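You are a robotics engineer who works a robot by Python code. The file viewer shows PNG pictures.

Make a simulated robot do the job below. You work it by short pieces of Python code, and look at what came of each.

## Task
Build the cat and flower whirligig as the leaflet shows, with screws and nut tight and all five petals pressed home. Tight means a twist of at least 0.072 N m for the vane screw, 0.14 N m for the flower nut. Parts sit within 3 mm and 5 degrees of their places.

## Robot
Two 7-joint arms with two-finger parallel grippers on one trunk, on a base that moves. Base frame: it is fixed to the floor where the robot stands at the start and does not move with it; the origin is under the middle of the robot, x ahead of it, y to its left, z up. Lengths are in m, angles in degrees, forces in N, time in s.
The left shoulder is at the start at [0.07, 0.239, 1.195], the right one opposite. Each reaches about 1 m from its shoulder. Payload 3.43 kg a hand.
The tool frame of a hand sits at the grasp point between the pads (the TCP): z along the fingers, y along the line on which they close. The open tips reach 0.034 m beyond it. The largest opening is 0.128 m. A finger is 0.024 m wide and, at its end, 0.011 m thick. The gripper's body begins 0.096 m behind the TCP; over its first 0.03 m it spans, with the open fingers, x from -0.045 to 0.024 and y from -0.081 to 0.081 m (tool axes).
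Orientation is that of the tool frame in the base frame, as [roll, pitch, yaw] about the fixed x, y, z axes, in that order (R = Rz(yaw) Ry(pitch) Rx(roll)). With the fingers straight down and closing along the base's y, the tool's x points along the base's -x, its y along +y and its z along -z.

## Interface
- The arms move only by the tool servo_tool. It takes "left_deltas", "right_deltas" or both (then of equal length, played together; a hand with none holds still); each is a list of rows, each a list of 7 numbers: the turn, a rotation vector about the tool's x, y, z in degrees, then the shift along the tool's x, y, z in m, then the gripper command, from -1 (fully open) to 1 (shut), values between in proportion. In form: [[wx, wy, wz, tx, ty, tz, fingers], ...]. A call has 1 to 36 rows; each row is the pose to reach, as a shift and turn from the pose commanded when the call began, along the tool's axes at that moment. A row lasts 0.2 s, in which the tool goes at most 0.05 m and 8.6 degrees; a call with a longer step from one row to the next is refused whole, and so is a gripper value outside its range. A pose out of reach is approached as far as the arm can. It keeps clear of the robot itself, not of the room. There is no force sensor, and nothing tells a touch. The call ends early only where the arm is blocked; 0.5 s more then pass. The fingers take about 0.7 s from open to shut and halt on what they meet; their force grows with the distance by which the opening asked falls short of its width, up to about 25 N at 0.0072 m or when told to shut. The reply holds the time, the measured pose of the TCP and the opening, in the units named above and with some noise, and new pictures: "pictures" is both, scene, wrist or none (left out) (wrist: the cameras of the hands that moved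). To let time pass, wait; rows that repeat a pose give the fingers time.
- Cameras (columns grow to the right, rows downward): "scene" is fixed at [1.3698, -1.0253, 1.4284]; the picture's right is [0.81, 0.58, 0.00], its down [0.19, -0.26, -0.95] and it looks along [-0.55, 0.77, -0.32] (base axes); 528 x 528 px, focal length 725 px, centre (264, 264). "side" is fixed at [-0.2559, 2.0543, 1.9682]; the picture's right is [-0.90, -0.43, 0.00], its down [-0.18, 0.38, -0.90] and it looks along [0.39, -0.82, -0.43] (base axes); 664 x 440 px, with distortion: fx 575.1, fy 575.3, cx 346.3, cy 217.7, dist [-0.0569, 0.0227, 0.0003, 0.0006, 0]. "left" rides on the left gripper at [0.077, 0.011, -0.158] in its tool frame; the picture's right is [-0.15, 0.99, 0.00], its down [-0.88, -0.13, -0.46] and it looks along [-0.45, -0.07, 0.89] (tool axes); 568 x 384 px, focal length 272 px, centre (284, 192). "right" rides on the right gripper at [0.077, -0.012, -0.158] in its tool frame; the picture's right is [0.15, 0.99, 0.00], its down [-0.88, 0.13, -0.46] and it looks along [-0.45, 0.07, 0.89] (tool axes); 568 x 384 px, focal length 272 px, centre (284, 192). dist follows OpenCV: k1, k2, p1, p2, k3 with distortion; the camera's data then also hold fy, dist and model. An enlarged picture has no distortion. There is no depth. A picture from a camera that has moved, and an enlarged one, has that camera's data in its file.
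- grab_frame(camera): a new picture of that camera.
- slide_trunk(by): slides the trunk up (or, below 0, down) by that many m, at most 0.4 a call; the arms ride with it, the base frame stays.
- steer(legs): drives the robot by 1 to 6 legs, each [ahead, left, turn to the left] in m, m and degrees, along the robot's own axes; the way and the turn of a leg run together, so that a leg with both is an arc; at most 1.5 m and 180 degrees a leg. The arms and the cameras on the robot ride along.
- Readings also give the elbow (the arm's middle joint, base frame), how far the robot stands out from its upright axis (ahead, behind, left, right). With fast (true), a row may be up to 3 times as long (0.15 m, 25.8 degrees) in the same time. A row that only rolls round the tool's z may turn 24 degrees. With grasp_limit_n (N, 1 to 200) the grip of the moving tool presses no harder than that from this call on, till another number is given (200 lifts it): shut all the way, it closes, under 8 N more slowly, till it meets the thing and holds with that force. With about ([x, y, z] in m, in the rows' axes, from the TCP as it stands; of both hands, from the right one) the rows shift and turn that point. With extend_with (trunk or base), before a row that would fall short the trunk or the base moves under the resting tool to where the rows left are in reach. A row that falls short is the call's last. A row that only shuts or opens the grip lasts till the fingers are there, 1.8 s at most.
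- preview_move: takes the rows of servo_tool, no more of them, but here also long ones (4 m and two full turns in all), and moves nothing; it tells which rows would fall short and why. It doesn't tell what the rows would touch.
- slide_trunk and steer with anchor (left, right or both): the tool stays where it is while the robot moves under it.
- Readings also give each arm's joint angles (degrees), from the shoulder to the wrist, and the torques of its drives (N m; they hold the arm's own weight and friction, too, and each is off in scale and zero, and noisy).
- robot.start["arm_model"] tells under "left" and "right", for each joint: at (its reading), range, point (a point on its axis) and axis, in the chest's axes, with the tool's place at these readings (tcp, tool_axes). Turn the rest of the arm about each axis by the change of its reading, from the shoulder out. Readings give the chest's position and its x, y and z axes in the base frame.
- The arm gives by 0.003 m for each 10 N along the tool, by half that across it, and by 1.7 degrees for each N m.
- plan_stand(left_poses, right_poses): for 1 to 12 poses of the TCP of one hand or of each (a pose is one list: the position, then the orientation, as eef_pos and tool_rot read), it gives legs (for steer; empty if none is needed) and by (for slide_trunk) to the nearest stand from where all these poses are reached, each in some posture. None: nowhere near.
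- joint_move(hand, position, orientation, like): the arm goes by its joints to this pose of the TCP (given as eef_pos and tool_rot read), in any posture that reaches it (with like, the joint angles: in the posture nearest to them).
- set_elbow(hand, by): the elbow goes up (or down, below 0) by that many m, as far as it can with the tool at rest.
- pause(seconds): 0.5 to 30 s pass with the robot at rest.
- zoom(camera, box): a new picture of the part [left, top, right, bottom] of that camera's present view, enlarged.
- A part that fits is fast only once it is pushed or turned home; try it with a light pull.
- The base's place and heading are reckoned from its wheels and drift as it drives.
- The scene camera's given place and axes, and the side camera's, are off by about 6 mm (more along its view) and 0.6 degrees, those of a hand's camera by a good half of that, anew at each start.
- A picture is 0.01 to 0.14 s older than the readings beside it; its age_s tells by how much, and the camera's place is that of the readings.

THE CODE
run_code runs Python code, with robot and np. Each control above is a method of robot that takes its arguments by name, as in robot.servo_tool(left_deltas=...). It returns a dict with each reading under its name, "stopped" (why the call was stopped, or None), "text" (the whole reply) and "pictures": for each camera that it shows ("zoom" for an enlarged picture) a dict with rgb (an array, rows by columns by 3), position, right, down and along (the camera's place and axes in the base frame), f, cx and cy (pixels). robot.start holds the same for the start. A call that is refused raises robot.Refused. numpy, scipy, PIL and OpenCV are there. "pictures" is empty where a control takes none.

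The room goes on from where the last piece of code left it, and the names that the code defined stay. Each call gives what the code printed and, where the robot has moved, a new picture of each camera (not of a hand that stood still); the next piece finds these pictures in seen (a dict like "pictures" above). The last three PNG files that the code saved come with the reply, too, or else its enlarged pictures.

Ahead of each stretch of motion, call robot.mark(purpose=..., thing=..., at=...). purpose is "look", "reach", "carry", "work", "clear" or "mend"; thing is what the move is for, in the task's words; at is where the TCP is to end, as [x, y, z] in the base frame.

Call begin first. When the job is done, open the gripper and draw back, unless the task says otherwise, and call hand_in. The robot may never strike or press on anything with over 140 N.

Request:
begin()

```text
The code runs in /workdir/runs/start0.
t: 0.0
left_eef_pos: [0.496, 0.164, 1.183]
left_tool_rot: [-180.0, 0.0, 180.0]
left_finger_gap: 0.1283
left_joint angles: [101.5, 35.7, -67.2, 112.9, -68.6, 112.7, -96.6]
left_joint torques: [21.96, 0.52, 8.54, -2.78, -0.25, -0.04, -0.23]
left_elbow: [0.4248, 0.464, 1.2778]
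right_eef_pos: [0.4713, -0.2239, 1.1551]
right_tool_rot: [179.9, 0.0, 179.9]
right_finger_gap: 0.1275
right_joint angles: [95.0, 44.1, -61.3, 120.6, -69.2, 115.1, -98.0]
right_joint torques: [23.14, 0.39, 6.97, -0.44, 0.07, -0.15, -0.23]
right_elbow: [0.3963, -0.5172, 1.2404]
trunk travel left (down, up): [-0.675, 0.265]
robot x, y, heading: [0.0036, 0.0025, -0.1]
stands out: [0.542, 0.299, 0.544, 0.599]
chest position: [0.0062, -0.0013, 1.1951]
chest axes: [[1.0, 0.0, -0.004], [0.0, 1.0, 0.0002], [0.004, -0.0002, 1.0]]
at 0 s; pictures: scene, right, left, side
```

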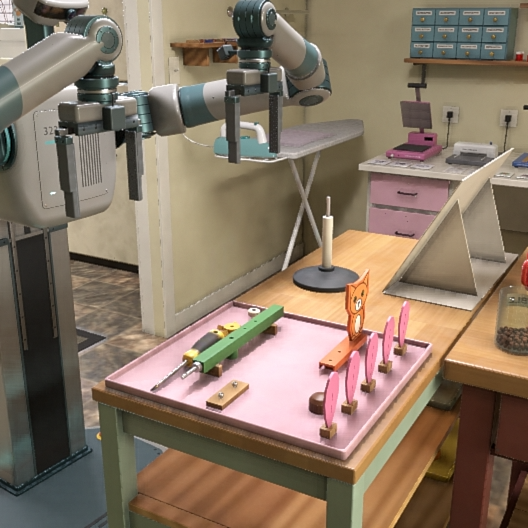

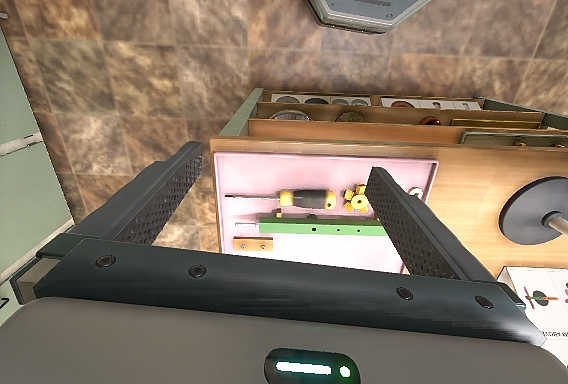

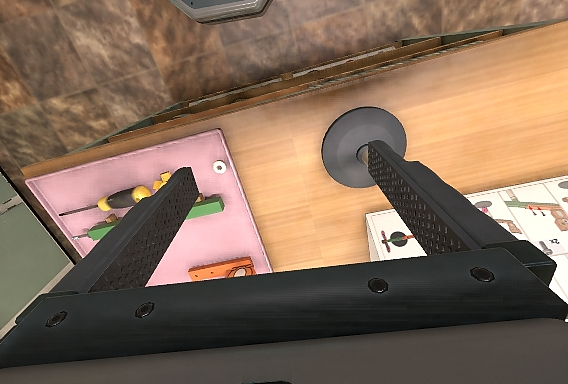

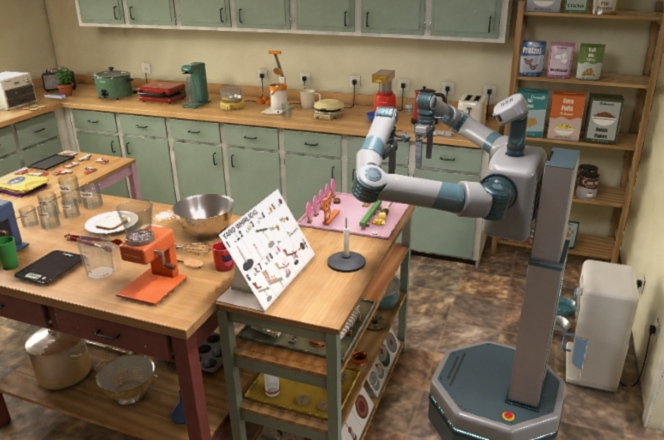

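```python
from PIL import Image
import cv2
print(robot.start.keys())
for k,v in robot.start.items():
    if k not in('pictures','text'): print(k,v)
def Z(cam,box,name=None,scale=None):
    r=robot.zoom(camera=cam,box=list(box))
    p=r['pictures']['zoom']
    if name:
        im=Image.fromarray(p['rgb'])
        if scale: im=im.resize((int(im.width*scale),int(im.height*scale)),Image.LANCZOS)
        im.save(name)
    return p
p=Z('side',[210,180,330,320],'a.png')
print({k:v for k,v in p.items() if k!='rgb'},p['rgb'].shape)
p=Z('scene',[90,260,450,480],'b.png')
print(p['rgb'].shape)
p=Z('left',[350,160,568,280],'c.png')
print(p['rgb'].shape)
```

```text
dict_keys(['stopped', 'text', 't', 'left_eef_pos', 'left_tool_rot', 'left_finger_gap', 'left_joint angles', 'left_joint torques', 'left_elbow', 'right_eef_pos', 'right_tool_rot', 'right_finger_gap', 'right_joint angles', 'right_joint torques', 'right_elbow', 'trunk travel left (down, up)', 'robot x, y, heading', 'stands out', 'chest position', 'chest axes', 'pictures', 'arm_model'])
stopped None
t 0.0
left_eef_pos [0.496, 0.164, 1.183]
left_tool_rot [-180.0, 0.0, 180.0]
left_finger_gap 0.1283
left_joint angles [101.5, 35.7, -67.2, 112.9, -68.6, 112.7, -96.6]
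left_joint torques [21.96, 0.52, 8.54, -2.78, -0.25, -0.04, -0.23]
left_elbow [0.4248, 0.464, 1.2778]
right_eef_pos [0.4713, -0.2239, 1.1551]
right_tool_rot [179.9, 0.0, 179.9]
right_finger_gap 0.1275
right_joint angles [95.0, 44.1, -61.3, 120.6, -69.2, 115.1, -98.0]
right_joint torques [23.14, 0.39, 6.97, -0.44, 0.07, -0.15, -0.23]
right_elbow [0.3963, -0.5172, 1.2404]
trunk travel left (down, up) [-0.675, 0.265]
robot x, y, heading [0.0036, 0.0025, -0.1]
stands out [0.542, 0.299, 0.544, 0.599]
chest position [0.0062, -0.0013, 1.1951]
chest axes [[1.0, 0.0, -0.004], [0.0, 1.0, 0.0002], [0.004, -0.0002, 1.0]]
arm_model {'left': {'at': [101.55, 35.73, -67.18, 112.9, -68.6, 112.68, -96.56], 'range': [[-66.0, 170.0], [-23.0, 147.0], [-147.0, 147.0], [2.0, 144.0], [-164.0, 164.0], [-115.0, 115.0], [-172.0, 172.0]], 'point': [[0.0652, 0.1636, 0.0006], [0.0652, 0.2397, 0.0006], [0.1673, 0.3148, 0.0218], [0.4203, 0.4655, 0.0875], [0.461, 0.3748, 0.1403], [0.4846, 0.1651, 0.2288], [0.485, 0.165, 0.1738]], 'axis': [[0.0, -1.0, 0.0002], [-0.2041, 0.0002, 0.979], [-0.7947, -0.5839, -0.1655], [0.4098, -0.3151, -0.856], [-0.1031, 0.9164, -0.3867], [0.9934, 0.1147, 0.0071], [-0.0072, 0.0005, 1.0]], 'slides': [False, False, False, False, False, False, False], 'tcp': [0.4863, 0.165, -0.0072], 'tool_axes': [[-1.0, -0.0004, -0.0072], [-0.0004, 1.0, -0.0005], [0.0072, -0.0005, -1.0]]}, 'right': {'at': [94.96, 44.14, -61.27, 120.55, -69.23, 115.11, -97.95], 'range': [[-66.0, 170.0], [-23.0, 147.0], [-147.0, 147.0], [2.0, 144.0], [-164.0, 164.0], [-115.0, 115.0], [-172.0, 172.0]], 'point': [[0.0652, -0.163, 0.0007], [0.0652, -0.2391, 0.0007], [0.1571, -0.3286, 0.009], [0.3898, -0.5169, 0.046], [0.4325, -0.4295, 0.1026], [0.4607, -0.2244, 0.2003], [0.4611, -0.2244, 0.1453]], 'axis': [[0.0, -1.0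, 0.0002], [0.0904, -0.0002, -0.9959], [0.7147, -0.6964, 0.065], [-0.4126, -0.3448, 0.8431], [0.123, 0.896, 0.4266], [-0.9902, 0.1393, -0.0071], [0.0074, 0.0015, -1.0]], 'slides': [False, False, False, False, False, False, False], 'tcp': [0.4624, -0.2241, -0.0357], 'tool_axes': [[-1.0, 0.0009, -0.0074], [0.0009, 1.0, 0.0015], [0.0074, 0.0015, -1.0]]}}
{'position': array([-0.2559,  2.0543,  1.9682]), 'right': array([-0.9011, -0.4337,  0.    ]), 'down': array([-0.1847,  0.3838, -0.9048]), 'along': array([ 0.3924, -0.8153, -0.4259]), 'f': 1801.5, 'cx': 572.0, 'cy': 118.6, 'age_s': 0.023} (441, 664, 3)
(528, 528, 3)
(384, 568, 3)
at 0 s; pictures: a.png, b.png, c.png
```

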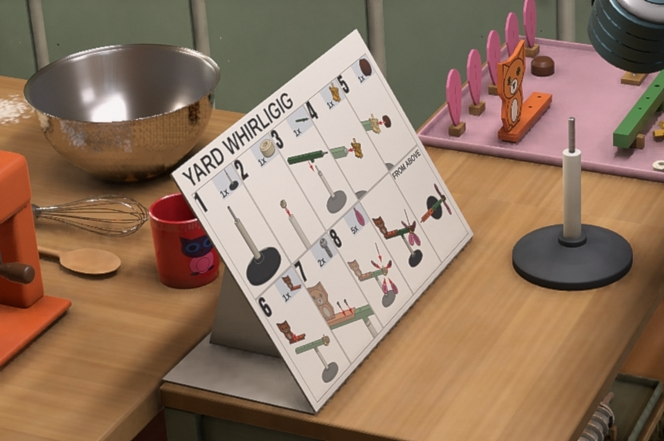

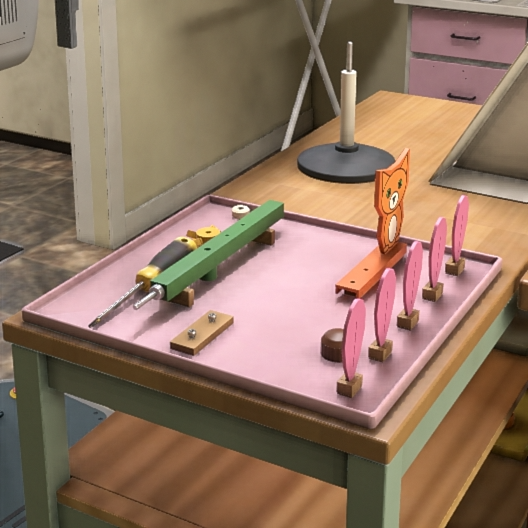

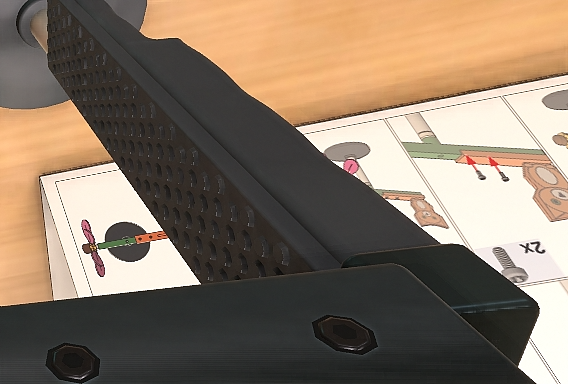

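```python
def proj(p,X):
    X=np.atleast_2d(np.array(X,float))-p['position']
    z=X@p['along']
    return np.stack([p['cx']+p['f']*(X@p['right'])/z,p['cy']+p['f']*(X@p['down'])/z],-1)
def ray(p,uv):
    d=np.array(p['along'])+(uv[0]-p['cx'])/p['f']*np.array(p['right'])+(uv[1]-p['cy'])/p['f']*np.array(p['down'])
    return np.array(p['position']),d/np.linalg.norm(d)
def onz(p,uv,z):
    o,d=ray(p,uv); return o+d*(z-o[2])/d[2]
def tri(obs):
    A=np.zeros((3,3));b=np.zeros(3)
    for p,uv in obs:
        o,d=ray(p,uv);M=np.eye(3)-np.outer(d,d);A+=M;b+=M@o
    X=np.linalg.solve(A,b)
    return X,[np.round(proj(p,X)[0]-uv,1) for p,uv in obs]
np.set_printoptions(precision=4,suppress=True,linewidth=150)
pa=Z('side',[212,185,322,258],'a.png',1.6)
pb=Z('side',[212,245,322,318],'b.png',1.6)
pm=Z('side',[212,215,322,288],'c.png',1.6)
print(pa['f'])
```

```text
3456.9
at 0 s; pictures: a.png, b.png, c.png
```

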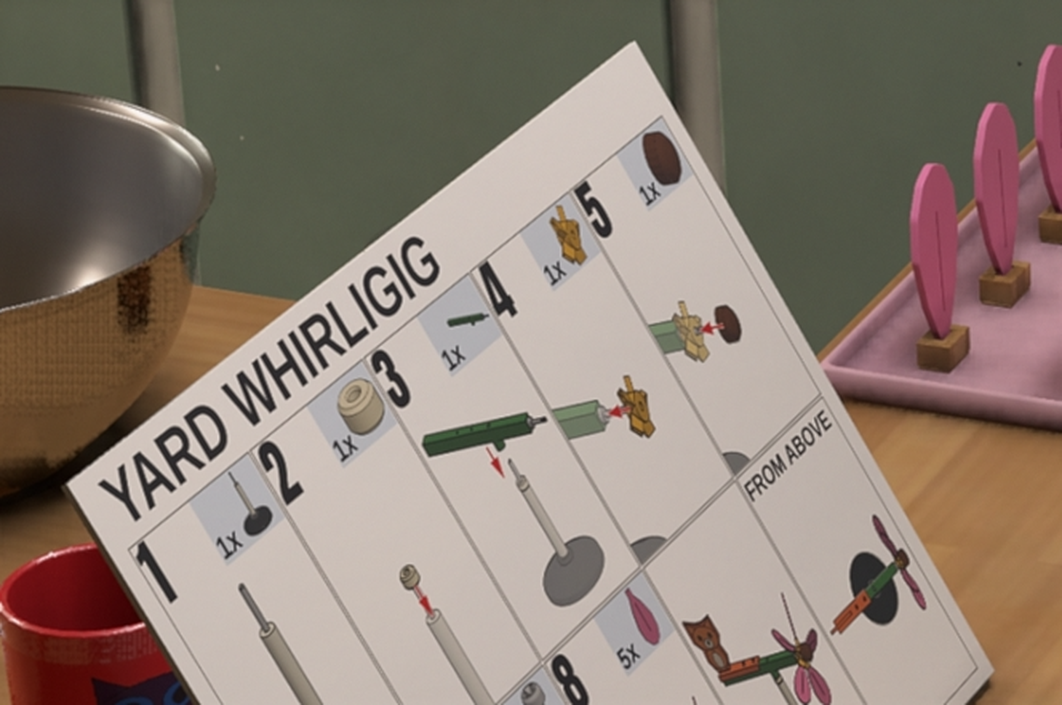

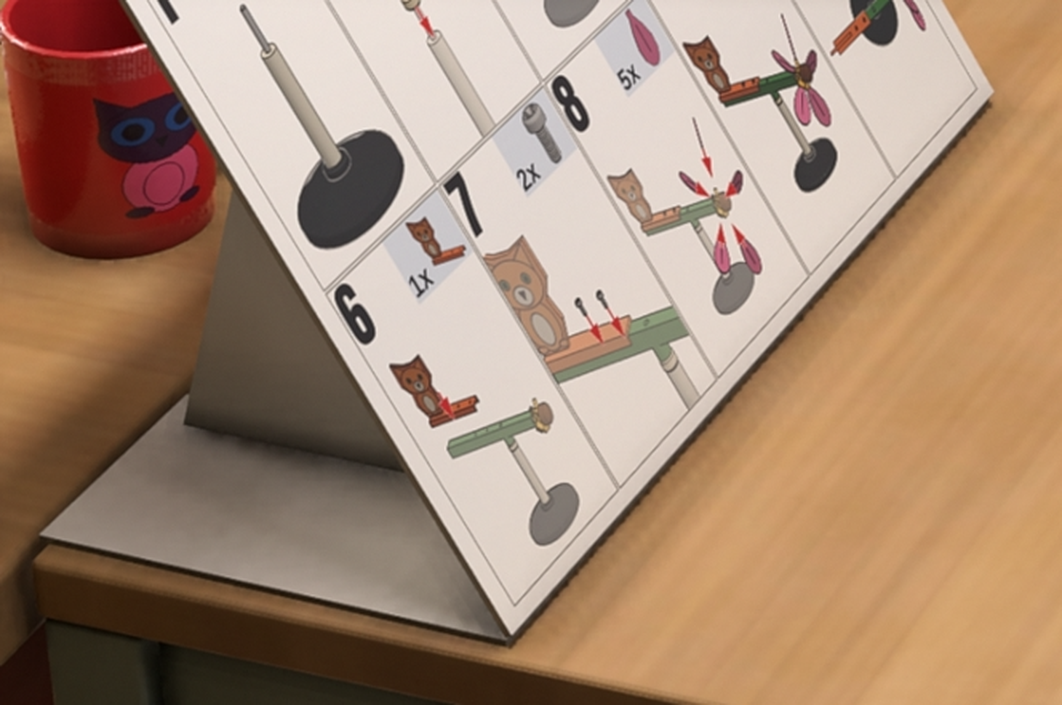

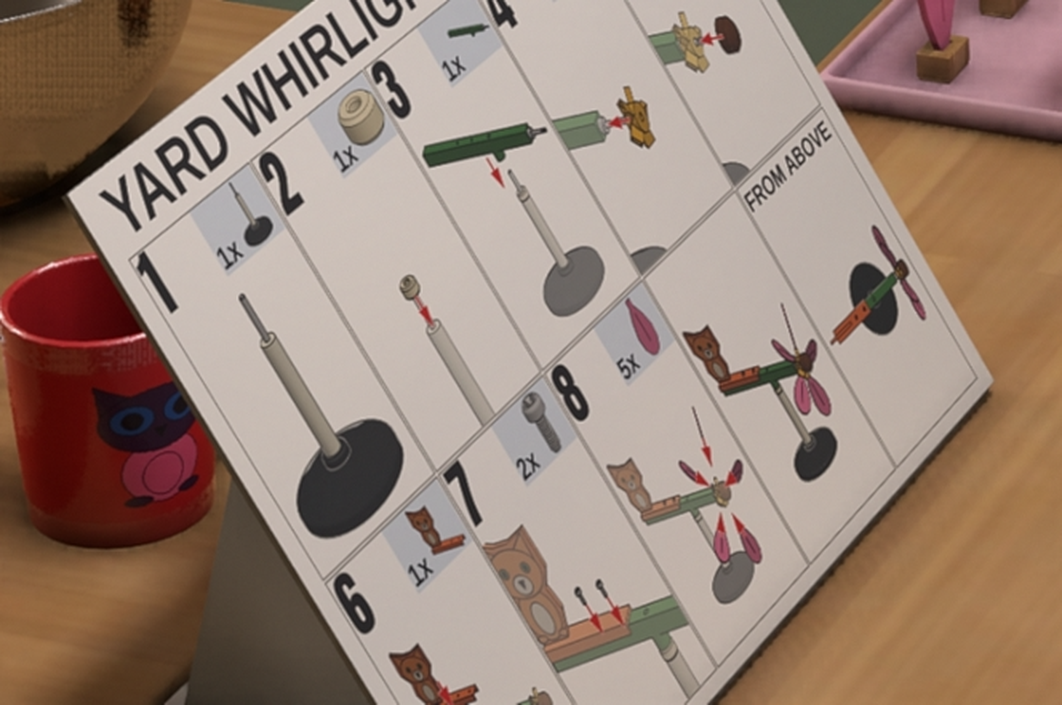

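```python
def dirs(p,uv): return ray(p,np.array(uv)/1.6)[1]
D=[dirs(pa,(66,484)),dirs(pa,(636,41)),dirs(pa,(994,672)),dirs(pb,(510,638))]
W,H=1800,1100
dst=np.float32([[0,0],[W,0],[W,H],[0,H]])
out=np.zeros((H,W,3),np.uint8)
for p in (pb,pa,pm):
    src=np.float32(proj(p,[p['position']+d for d in D]))
    Hm=cv2.getPerspectiveTransform(src,dst)
    w=cv2.warpPerspective(p['rgb'],Hm,(W,H),flags=cv2.INTER_CUBIC)
    m=cv2.warpPerspective(np.ones(p['rgb'].shape[:2],np.uint8),Hm,(W,H),flags=cv2.INTER_NEAREST)
    m=cv2.erode(m,np.ones((9,9),np.uint8))>0
    out[m]=w[m]
Image.fromarray(out).save('a.png')
p1=Z('scene',[140,290,290,430],'b.png',1.8)
p2=Z('scene',[290,260,440,445],'c.png',1.8)
```

```text
at 0 s; pictures: a.png, b.png, c.png
```

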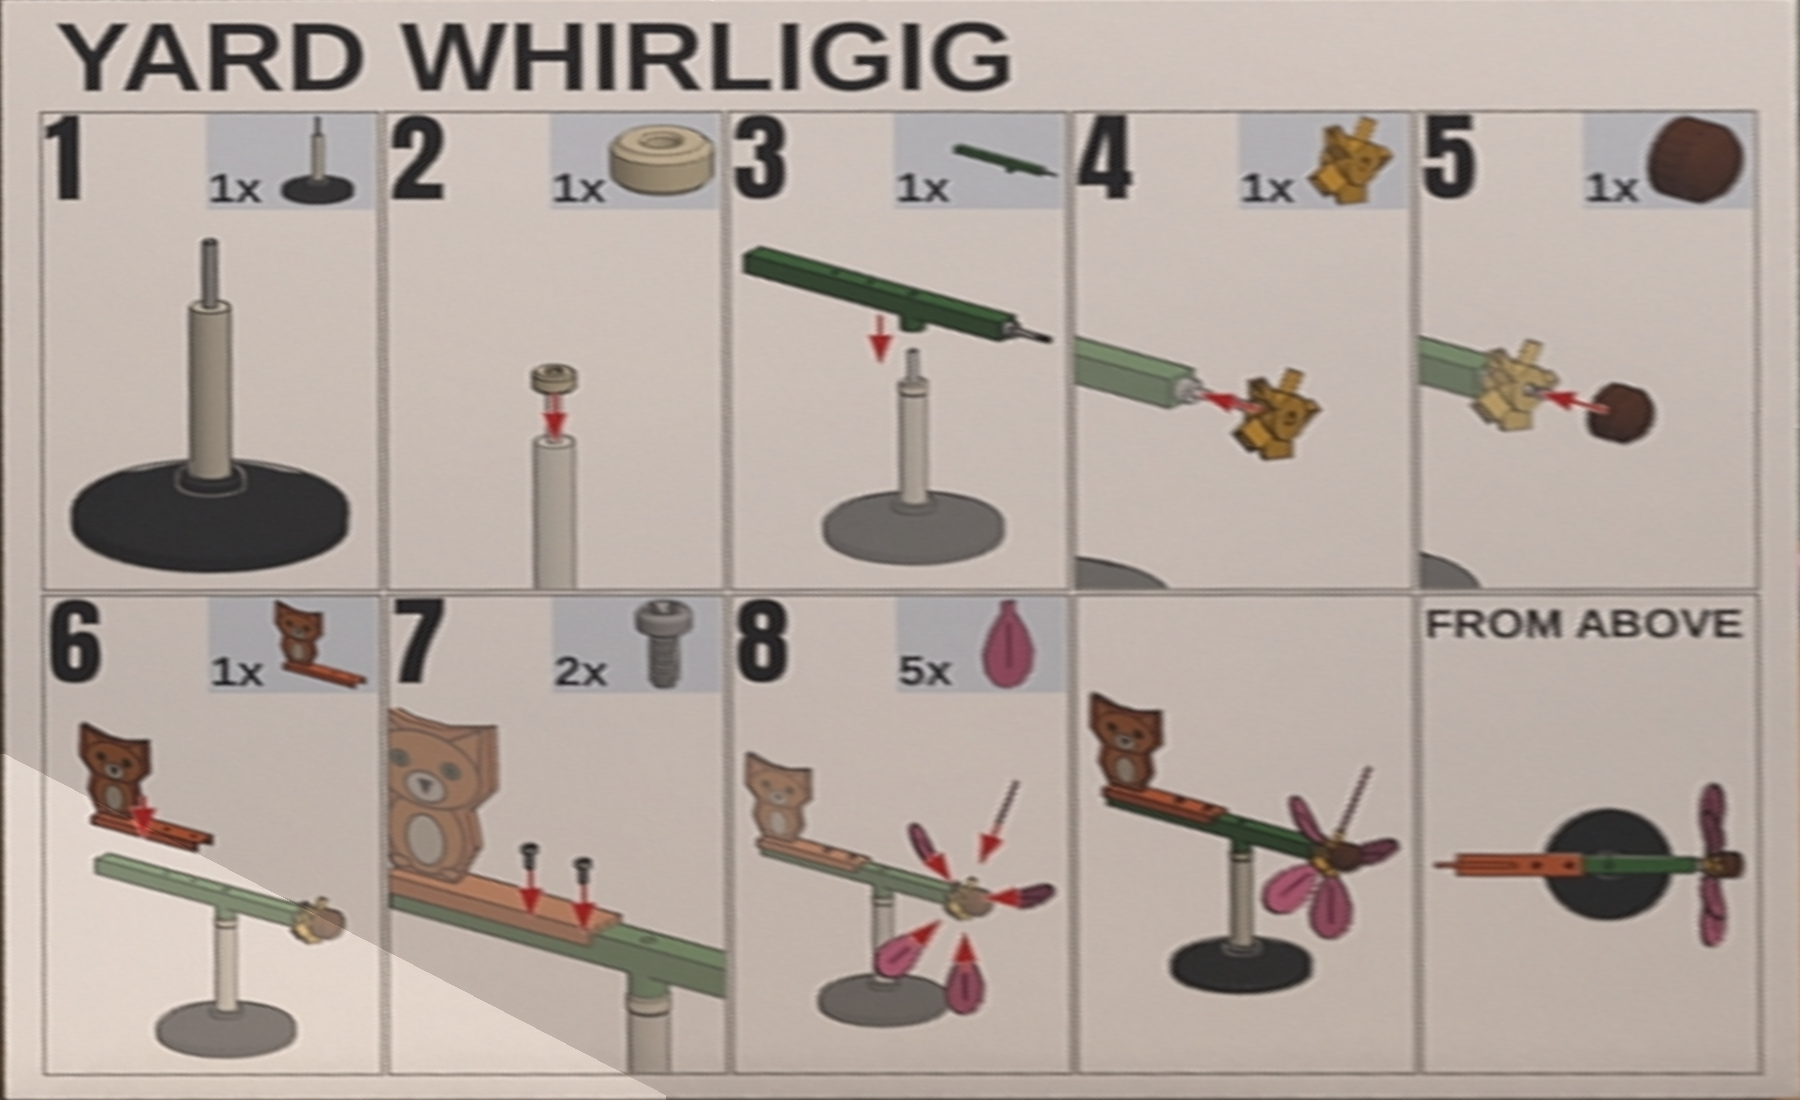

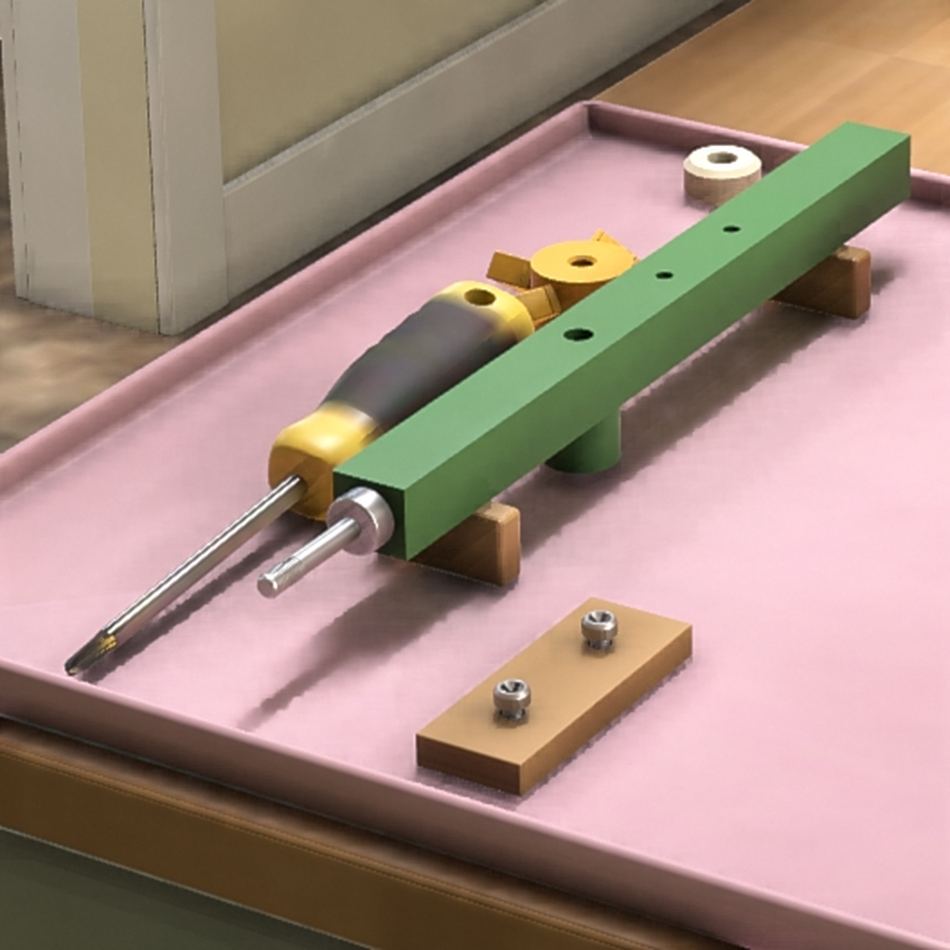

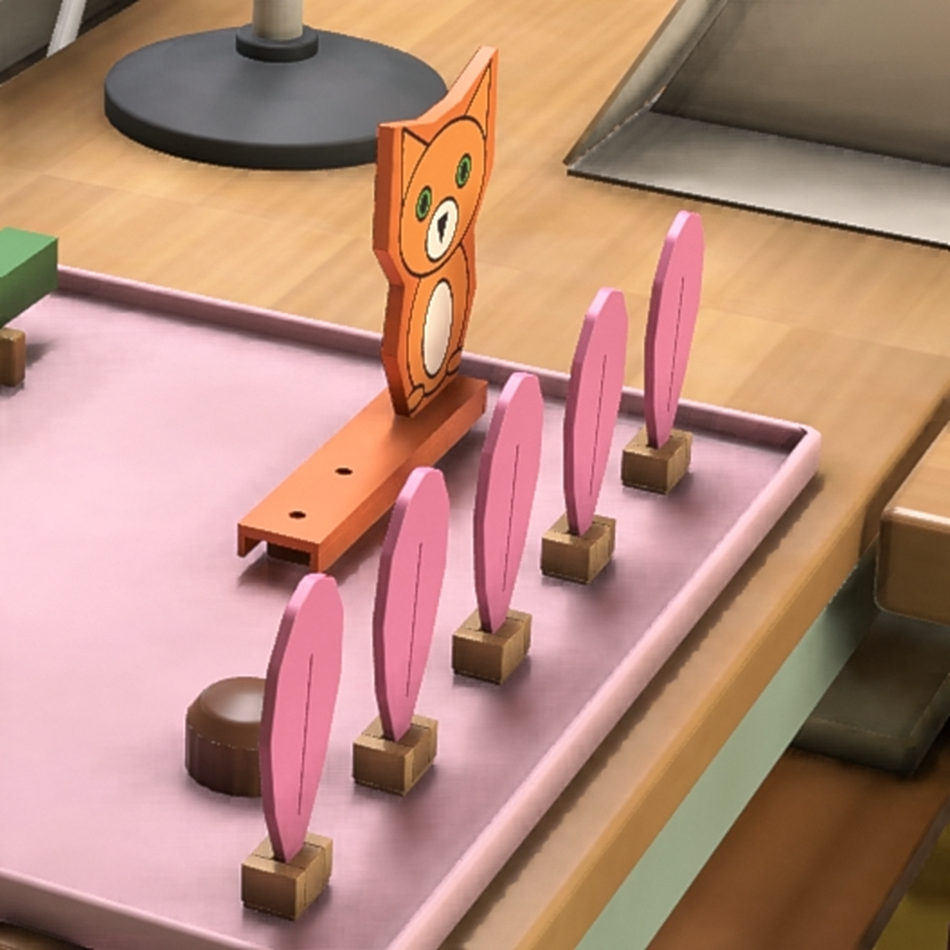

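```python
r1=Z('right',[320,165,414,229],'a.png',2)
r2=Z('right',[215,180,309,260],'b.png',2)
l1=Z('left',[140,140,250,220],'c.png',2)
for p in (r1,r2,l1): print({k:v for k,v in p.items() if k!='rgb'})
```

```text
{'position': array([ 0.3938, -0.2368,  1.3137]), 'right': array([-0.1457,  0.9894,  0.0018]), 'down': array([0.8813, 0.129 , 0.4547]), 'along': array([ 0.4497,  0.0678, -0.8906]), 'f': 1630.4, 'cx': -214.0, 'cy': 162.0, 'age_s': 0.04}
{'position': array([ 0.3938, -0.2368,  1.3137]), 'right': array([-0.1457,  0.9894,  0.0018]), 'down': array([0.8813, 0.129 , 0.4547]), 'along': array([ 0.4497,  0.0678, -0.8906]), 'f': 1304.3, 'cx': 389.6, 'cy': 57.6, 'age_s': 0.04}
{'position': array([0.4168, 0.1748, 1.3435]), 'right': array([0.1466, 0.9892, 0.0009]), 'down': array([ 0.8807, -0.1308,  0.4554]), 'along': array([ 0.4506, -0.0659, -0.8903]), 'f': 1304.3, 'cx': 711.2, 'cy': 249.6, 'age_s': 0.019}
at 0 s; pictures: a.png, b.png, c.png
```

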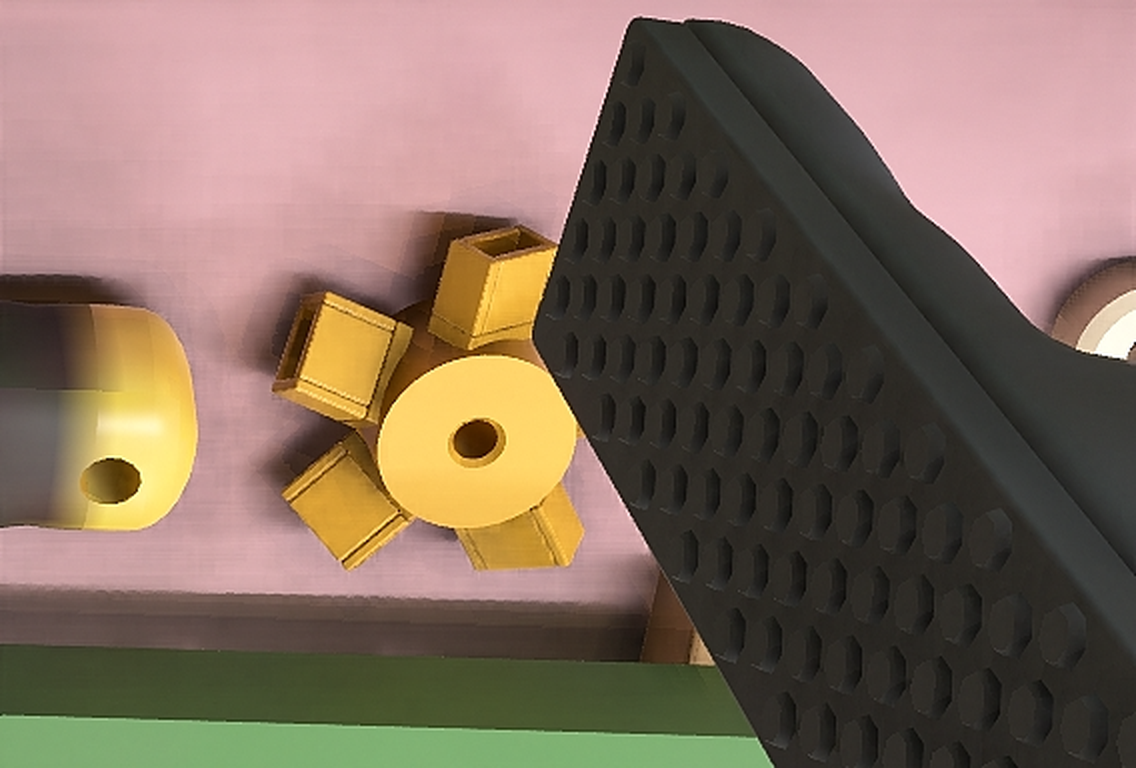

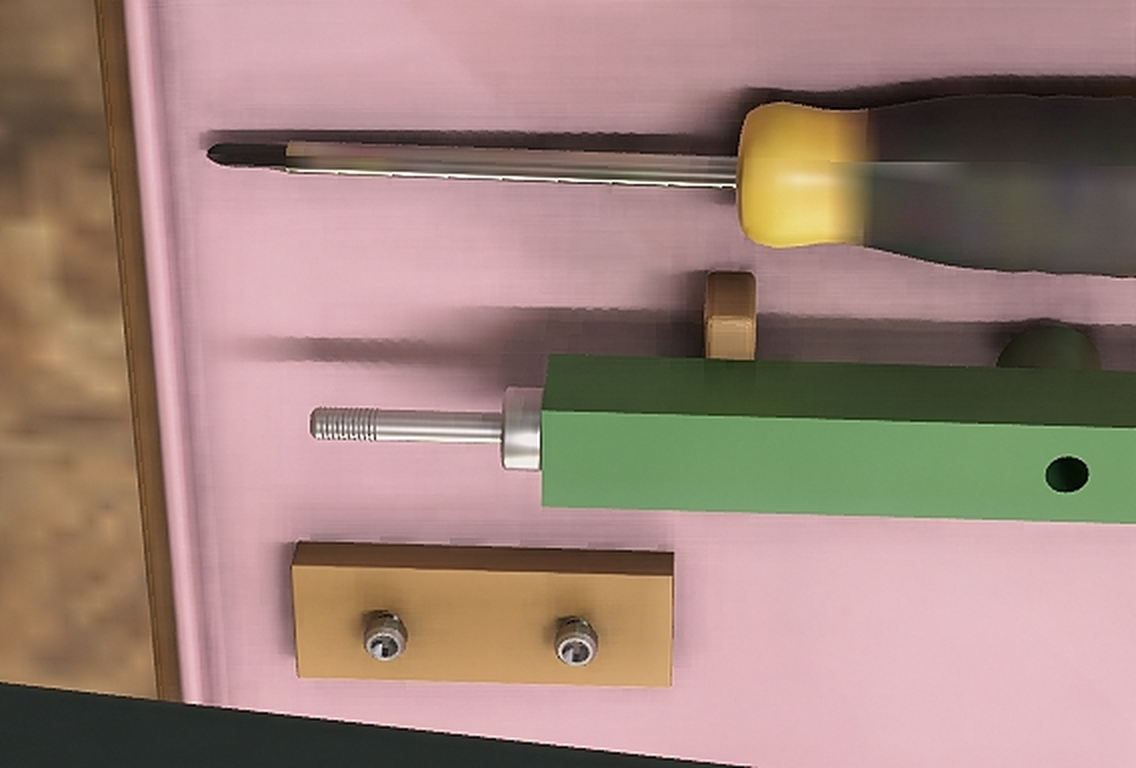

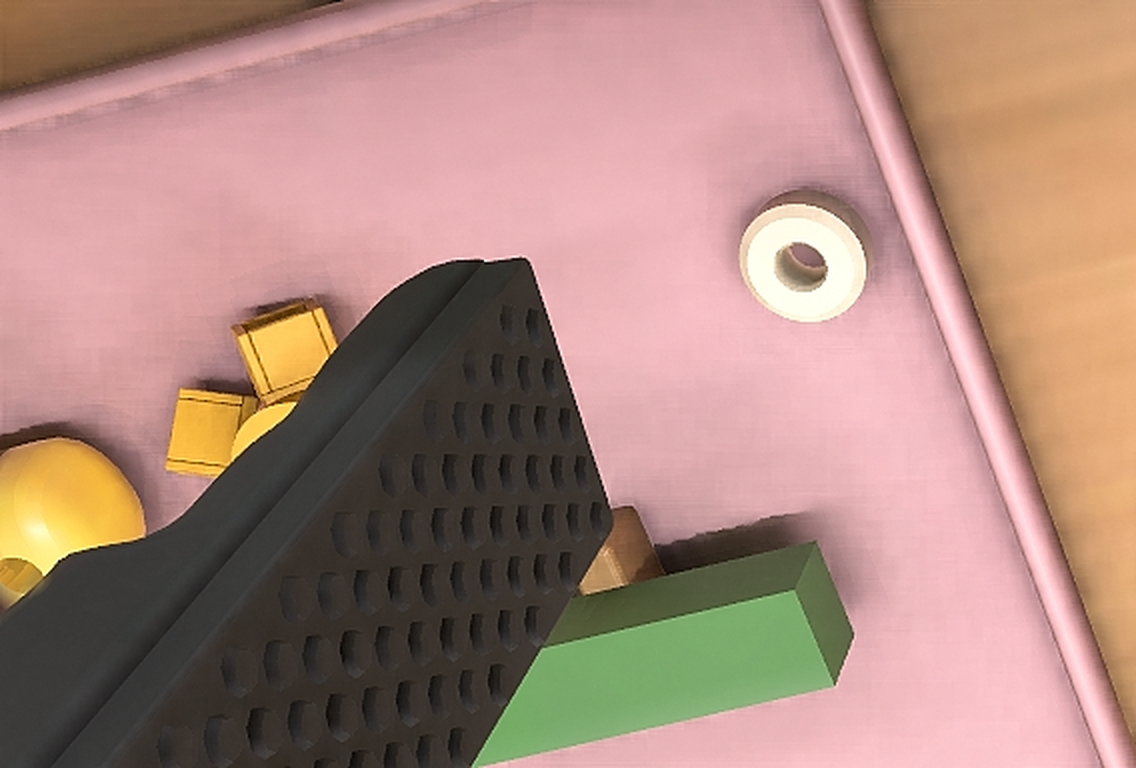

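```python
s1=Z('scene',[283,190,371,300],'a.png',1.8)
d1=Z('side',[300,205,400,275],'b.png',1.6)
r3=Z('right',[474,170,568,250],'c.png',2)
```

```text
at 0 s; pictures: a.png, b.png, c.png
```

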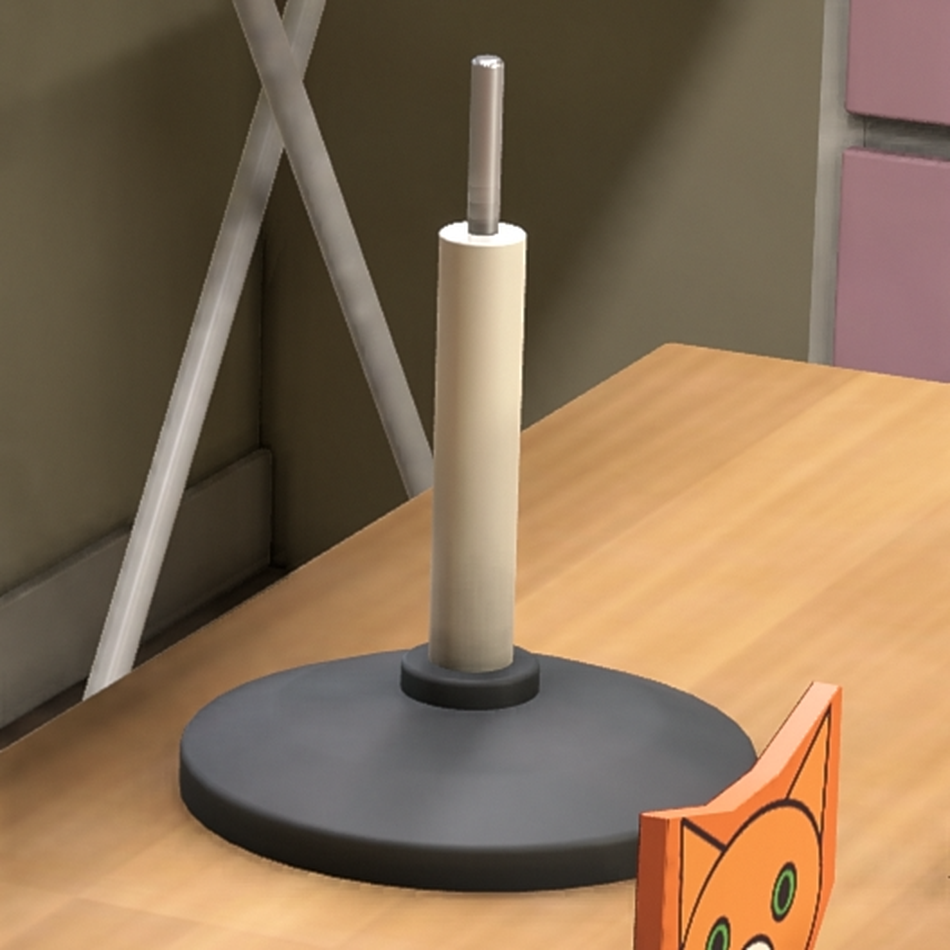

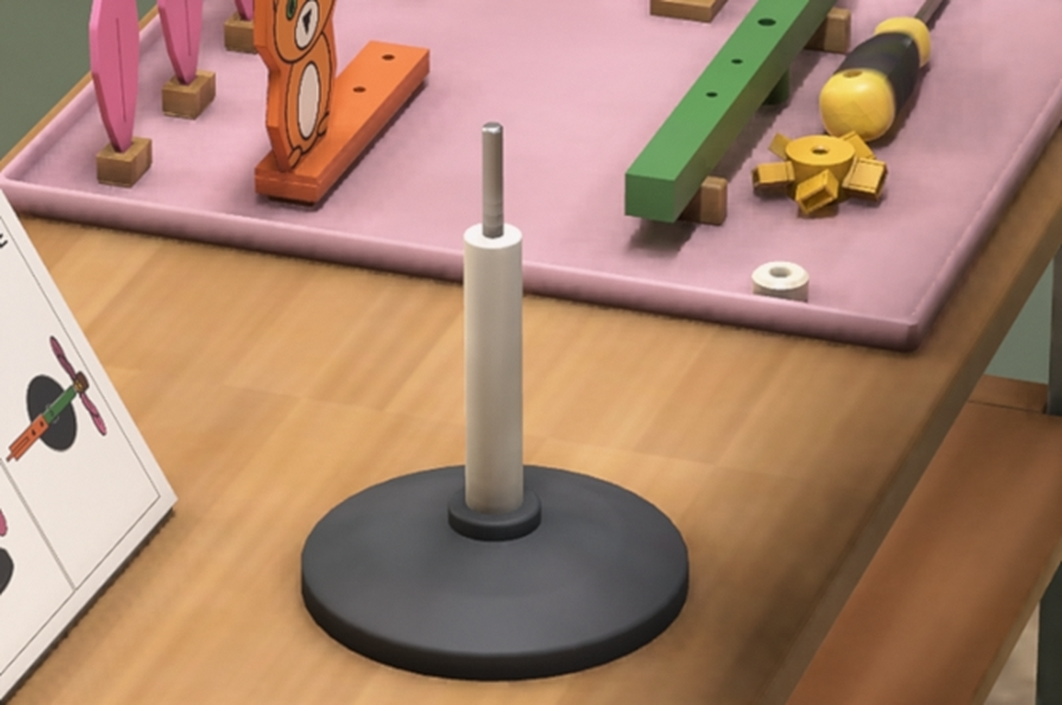

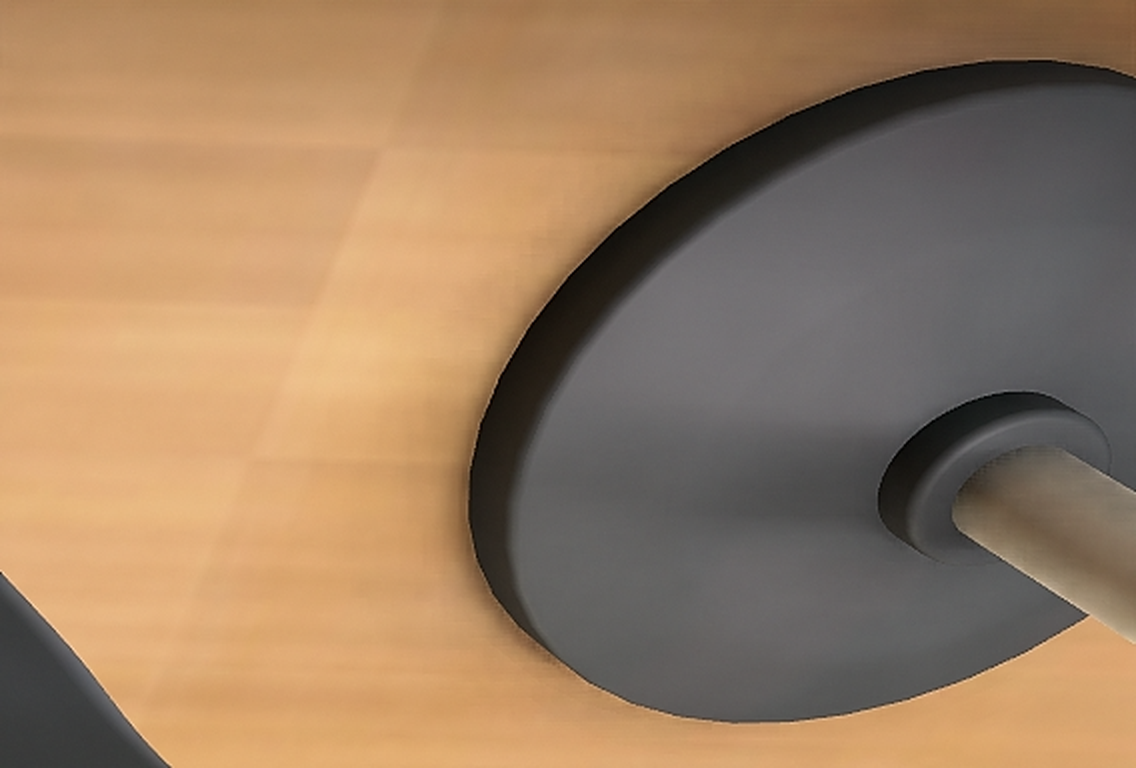

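```python
l2=Z('left',[175,235,280,295],'a.png',2)
d2=Z('side',[296,172,406,245],'b.png',1.7)
r4=Z('right',[275,180,395,255],'c.png',2)
```

```text
at 0 s; pictures: a.png, b.png, c.png
```

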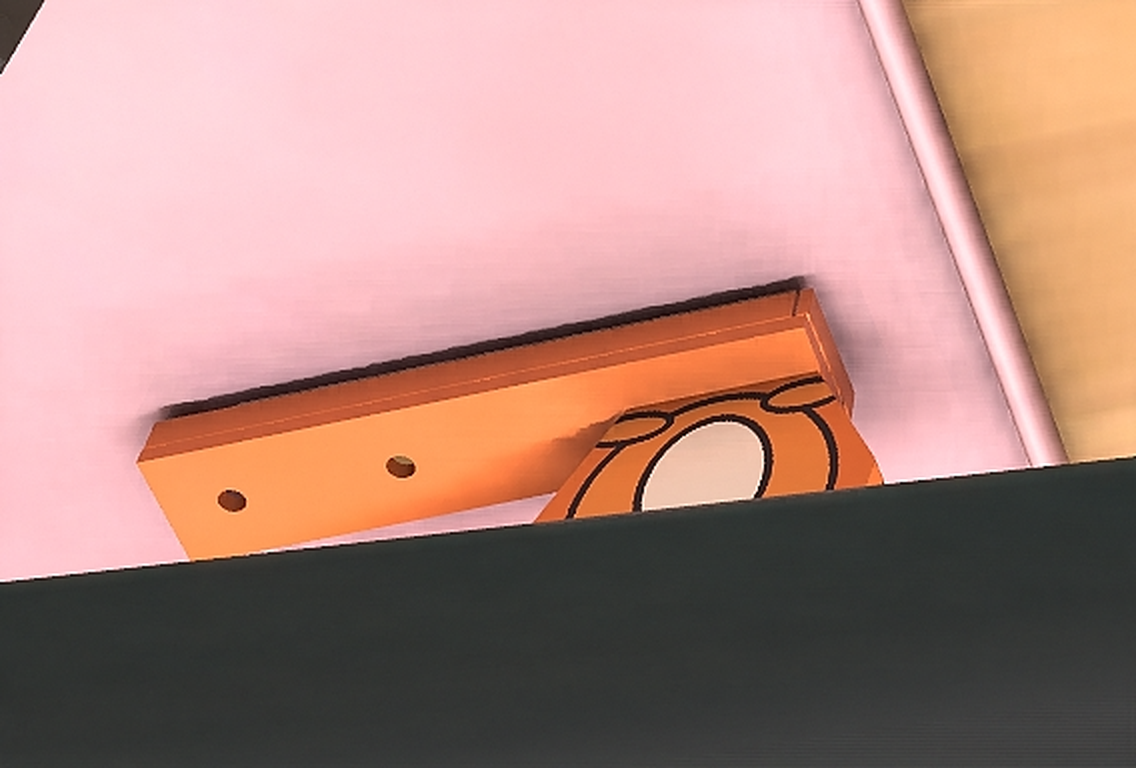

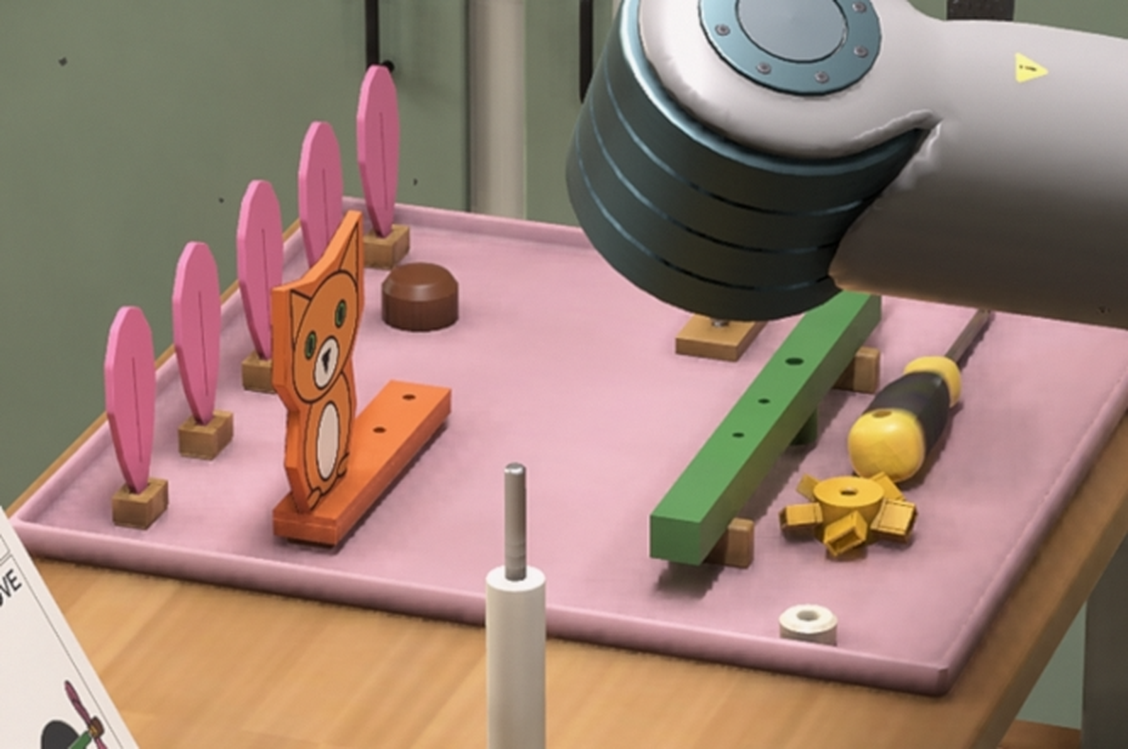

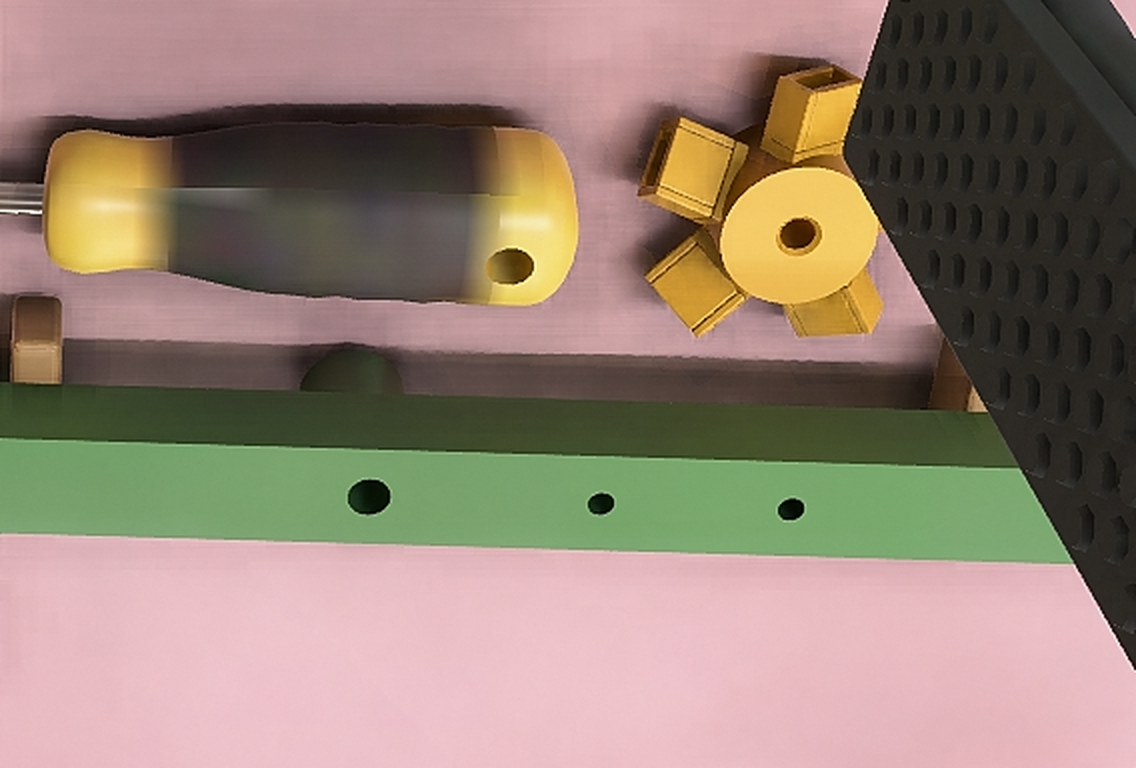

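```python
from scipy.spatial.transform import Rotation as Rot
from scipy.optimize import least_squares
for p,c,s in [(p1,'scene',1.8),(p2,'scene',1.8),(s1,'scene',1.8),(r1,'right',2),(r2,'right',2),(r3,'right',2),(r4,'right',2),(l1,'left',2),(l2,'left',2),(d1,'side',1.6),(d2,'side',1.7)]:
    p['cam']=c;p['s']=s
CAL={c:np.zeros(6) for c in('scene','side','left','right')}
def campose(p,cal=None):
    c=(cal or CAL)[p['cam']]
    R=np.stack([p['right'],p['down'],p['along']],1)
    U,_,Vt=np.linalg.svd(R);R=U@Vt
    return np.array(p['position'])+R@c[3:],R@Rot.from_rotvec(c[:3]).as_matrix()
def P(p,X,cal=None):
    o,R=campose(p,cal);Y=(np.array(X,float)-o)@R
    return np.stack([p['cx']+p['f']*Y[...,0]/Y[...,2],p['cy']+p['f']*Y[...,1]/Y[...,2]],-1)*p['s']
def RAY(p,uv):
    o,R=campose(p);d=R@np.array([(uv[0]/p['s']-p['cx'])/p['f'],(uv[1]/p['s']-p['cy'])/p['f'],1]);return o,d/np.linalg.norm(d)
def ONP(p,uv,pt,n):
    o,d=RAY(p,uv);return o+d*((np.array(pt)-o)@n)/(d@n)
def ONZ(p,uv,z): return ONP(p,uv,[0,0,z],np.array([0,0,1.]))
def TRI(obs,v=True):
    A=np.zeros((3,3));b=np.zeros(3)
    for p,uv in obs:
        o,d=RAY(p,uv);M=np.eye(3)-np.outer(d,d);A+=M;b+=M@o
    X=np.linalg.solve(A,b)
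    if v: print(X,[np.round(P(p,X)-uv,1) for p,uv in obs])
    return X
OBS=[]
def add(p,**k):
    for n,uv in k.items(): OBS.append((n,p,np.array(uv,float)))
add(p1,bead=(722,157),hub=(582,261),big=(578,334),h1=(664,275),h2=(731,229),tTm=(848,122),tTp=(911,135),nTm=(333,472),nTp=(405,488),axle=(267,586),sA=(511,686),sB=(599,618),bmm=(416,738),bpm=(521,764),bpp=(692,624),bmp=(594,598),dtip=(68,669),hang=(479,296))
add(r2,nTm=(543,410),nTp=(543,506),big=(1067,474),axle=(311,423),sA=(384,644),sB=(576,651),bmm=(292,565),bpm=(299,677),bpp=(671,687),bmp=(673,576),dtip=(207,154))
add(r4,big=(369,497),h1=(601,504),h2=(791,509),hub=(799,235),hang=(510,266))
add(l1,bead=(801,266),tTm=(794,591),tTp=(836,685),tBm=(815,541),tBp=(854,635))
add(l2,c1=(232,501),c2=(401,467),cmm=(138,462))
add(d2,bead=(808,615),hub=(848,492),big=(794,361),h1=(763,401),h2=(738,435),tTp=(650,516),tTm=(700,523),tBp=(651,557),tBm=(700,564),c1=(409,397),c2=(379,430),cpm=(393,380),cmm=(451,388),pin=(514,466),post=(515,577),hang=(880,413),P5=(130,308),P4=(196,243),P3=(260,182),P2=(320,123),P1=(378,67))
add(p2,c1=(297,514),c2=(344,471),cmm=(238,524),cpm=(318,543),P1=(318,577),P2=(426,469),P3=(523,376),P4=(610,291),P5=(688,214))
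add(s1,pin=(488,60),post=(483,234))
KNOWN=[]
def BA(v=True):
    names=sorted({o[0] for o in OBS});cams=list(CAL)
    X0=[TRI([(p,uv) for n,p,uv in OBS if n==m],False) for m in names]
    def res(x):
        cal={c:x[6*i:6*i+6] for i,c in enumerate(cams)};X=x[24:].reshape(-1,3);r=[]
        for n,p,uv in OBS:
            Y=X[names.index(n)];dist=np.linalg.norm(Y-p['position'])
            sig=np.hypot(1.2,0.0003*p['f']*p['s']/dist*(p['cam'] in('left','right')))
            r+=list((P(p,Y,cal)-uv)/sig)
        for Y,p,uv,sg in KNOWN:
            dist=np.linalg.norm(Y-p['position'])
            r+=list((P(p,Y,cal)-uv)/(sg*p['f']*p['s']/dist))
        for c in cams:
            k=0.55 if c in('left','right') else 1
            r+=list(cal[c][:3]/np.radians(0.45*k))+list(cal[c][3:]/(np.array([.004,.004,.007])*k))
        return np.array(r)
    s=least_squares(res,np.r_[np.concatenate([CAL[c] for c in cams]),np.ravel(X0)],loss='soft_l1',x_scale=0.001)
    for i,c in enumerate(cams):
        CAL[c]=s.x[6*i:6*i+6];print(c,np.degrees(CAL[c][:3]),CAL[c][3:]*1000)
    PT={n:s.x[24+3*i:27+3*i] for i,n in enumerate(names)}
    if v:
        for n in names: print(n,PT[n],[tuple(np.round(P(p,PT[n])-uv).astype(int).tolist()) for m,p,uv in OBS if m==n])
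        for Y,p,uv,sg in KNOWN: print('known',p['cam'],np.round(P(p,Y)-uv,1))
    return PT
PT=BA()
f1=Z('scene',[215,85,305,175],'a.png',1.8);f1.update(cam='scene',s=1.8)
f2=Z('scene',[55,130,155,230],'b.png',1.8);f2.update(cam='scene',s=1.8)
f3=Z('right',[140,130,234,194],'c.png',2);f3.update(cam='right',s=2)
```

```text
scene [-0.3396 -0.0152  0.0574] [-2.2816  0.1799  6.5108]
side [ 0.1624 -0.0695 -0.1247] [ 1.2135 -0.588  -2.9358]
left [ 0.0669  0.0954 -0.0318] [ 0.8604 -0.2658  4.7116]
right [-0.0349 -0.0997  0.1322] [-0.9417  1.1557 -1.7639]
P1 [ 0.9285 -0.249   0.9675] [(-1, 0), (-1, 0)]
P2 [ 0.92   -0.1747  0.9673] [(-1, 0), (0, 0)]
P3 [ 0.9122 -0.101   0.9665] [(-1, 0), (-1, 0)]
P4 [ 0.9044 -0.0272  0.9662] [(-1, 0), (0, 0)]
P5 [0.8961 0.0472 0.9658] [(-1, 0), (-1, 0)]
axle [ 0.6827 -0.2854  0.8999] [(-1, 0), (1, 1)]
bead [0.5845 0.0336 0.8806] [(-1, 0), (0, 1), (-1, 1)]
big [ 0.6673 -0.143   0.9093] [(0, 0), (0, 0), (0, 0), (0, 1)]
bmm [ 0.7333 -0.2902  0.8775] [(1, 0), (-1, -1)]
bmp [ 0.7252 -0.2115  0.8778] [(0, 0), (0, 1)]
bpm [ 0.7621 -0.2867  0.8784] [(0, 0), (0, 0)]
bpp [ 0.7537 -0.2085  0.8781] [(0, 0), (0, 0)]
c1 [ 0.8249 -0.0793  0.8869] [(0, 0), (3, 0), (1, 0)]
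c2 [ 0.8213 -0.0427  0.8867] [(0, 0), (3, -1), (1, 0)]
cmm [ 0.8125 -0.0955  0.8865] [(0, 1), (2, 1), (1, 0)]
cpm [ 0.8403 -0.0925  0.8866] [(2, 0), (1, 0)]
dtip [ 0.6405 -0.3119  0.8758] [(0, 0), (0, 0)]
h1 [ 0.6628 -0.0987  0.9091] [(0, 0), (0, 0), (1, 0)]
h2 [ 0.6588 -0.0622  0.9089] [(0, 0), (0, 0), (0, 0)]
hang [ 0.6184 -0.1251  0.901 ] [(0, 0), (0, 1), (0, 1)]
hub [ 0.6102 -0.0689  0.889 ] [(0, 0), (1, 0), (-1, -1)]
nTm [ 0.6672 -0.2423  0.9087] [(0, 0), (-1, -1)]
nTp [ 0.6885 -0.2399  0.9094] [(0, 0), (0, 0)]
pin [0.5939 0.2932 1.0563] [(1, 0), (0, 0)]
post [0.5934 0.2939 1.0114] [(0, 0), (0, 0)]
sA [ 0.745  -0.269   0.8854] [(0, 0), (0, 0)]
sB [ 0.7412 -0.2297  0.8852] [(0, 0), (0, -1)]
tBm [0.6376 0.0244 0.8893] [(0, 0), (0, 0)]
tBp [0.6594 0.0267 0.889 ] [(0, -1), (-1, 0)]
tTm [0.6385 0.0242 0.908 ] [(-1, 0), (0, 0), (-1, 0)]
tTp [0.6597 0.0268 0.9079] [(0, 0), (0, 0), (0, 0)]
at 0 s; pictures: a.png, b.png, c.png
```

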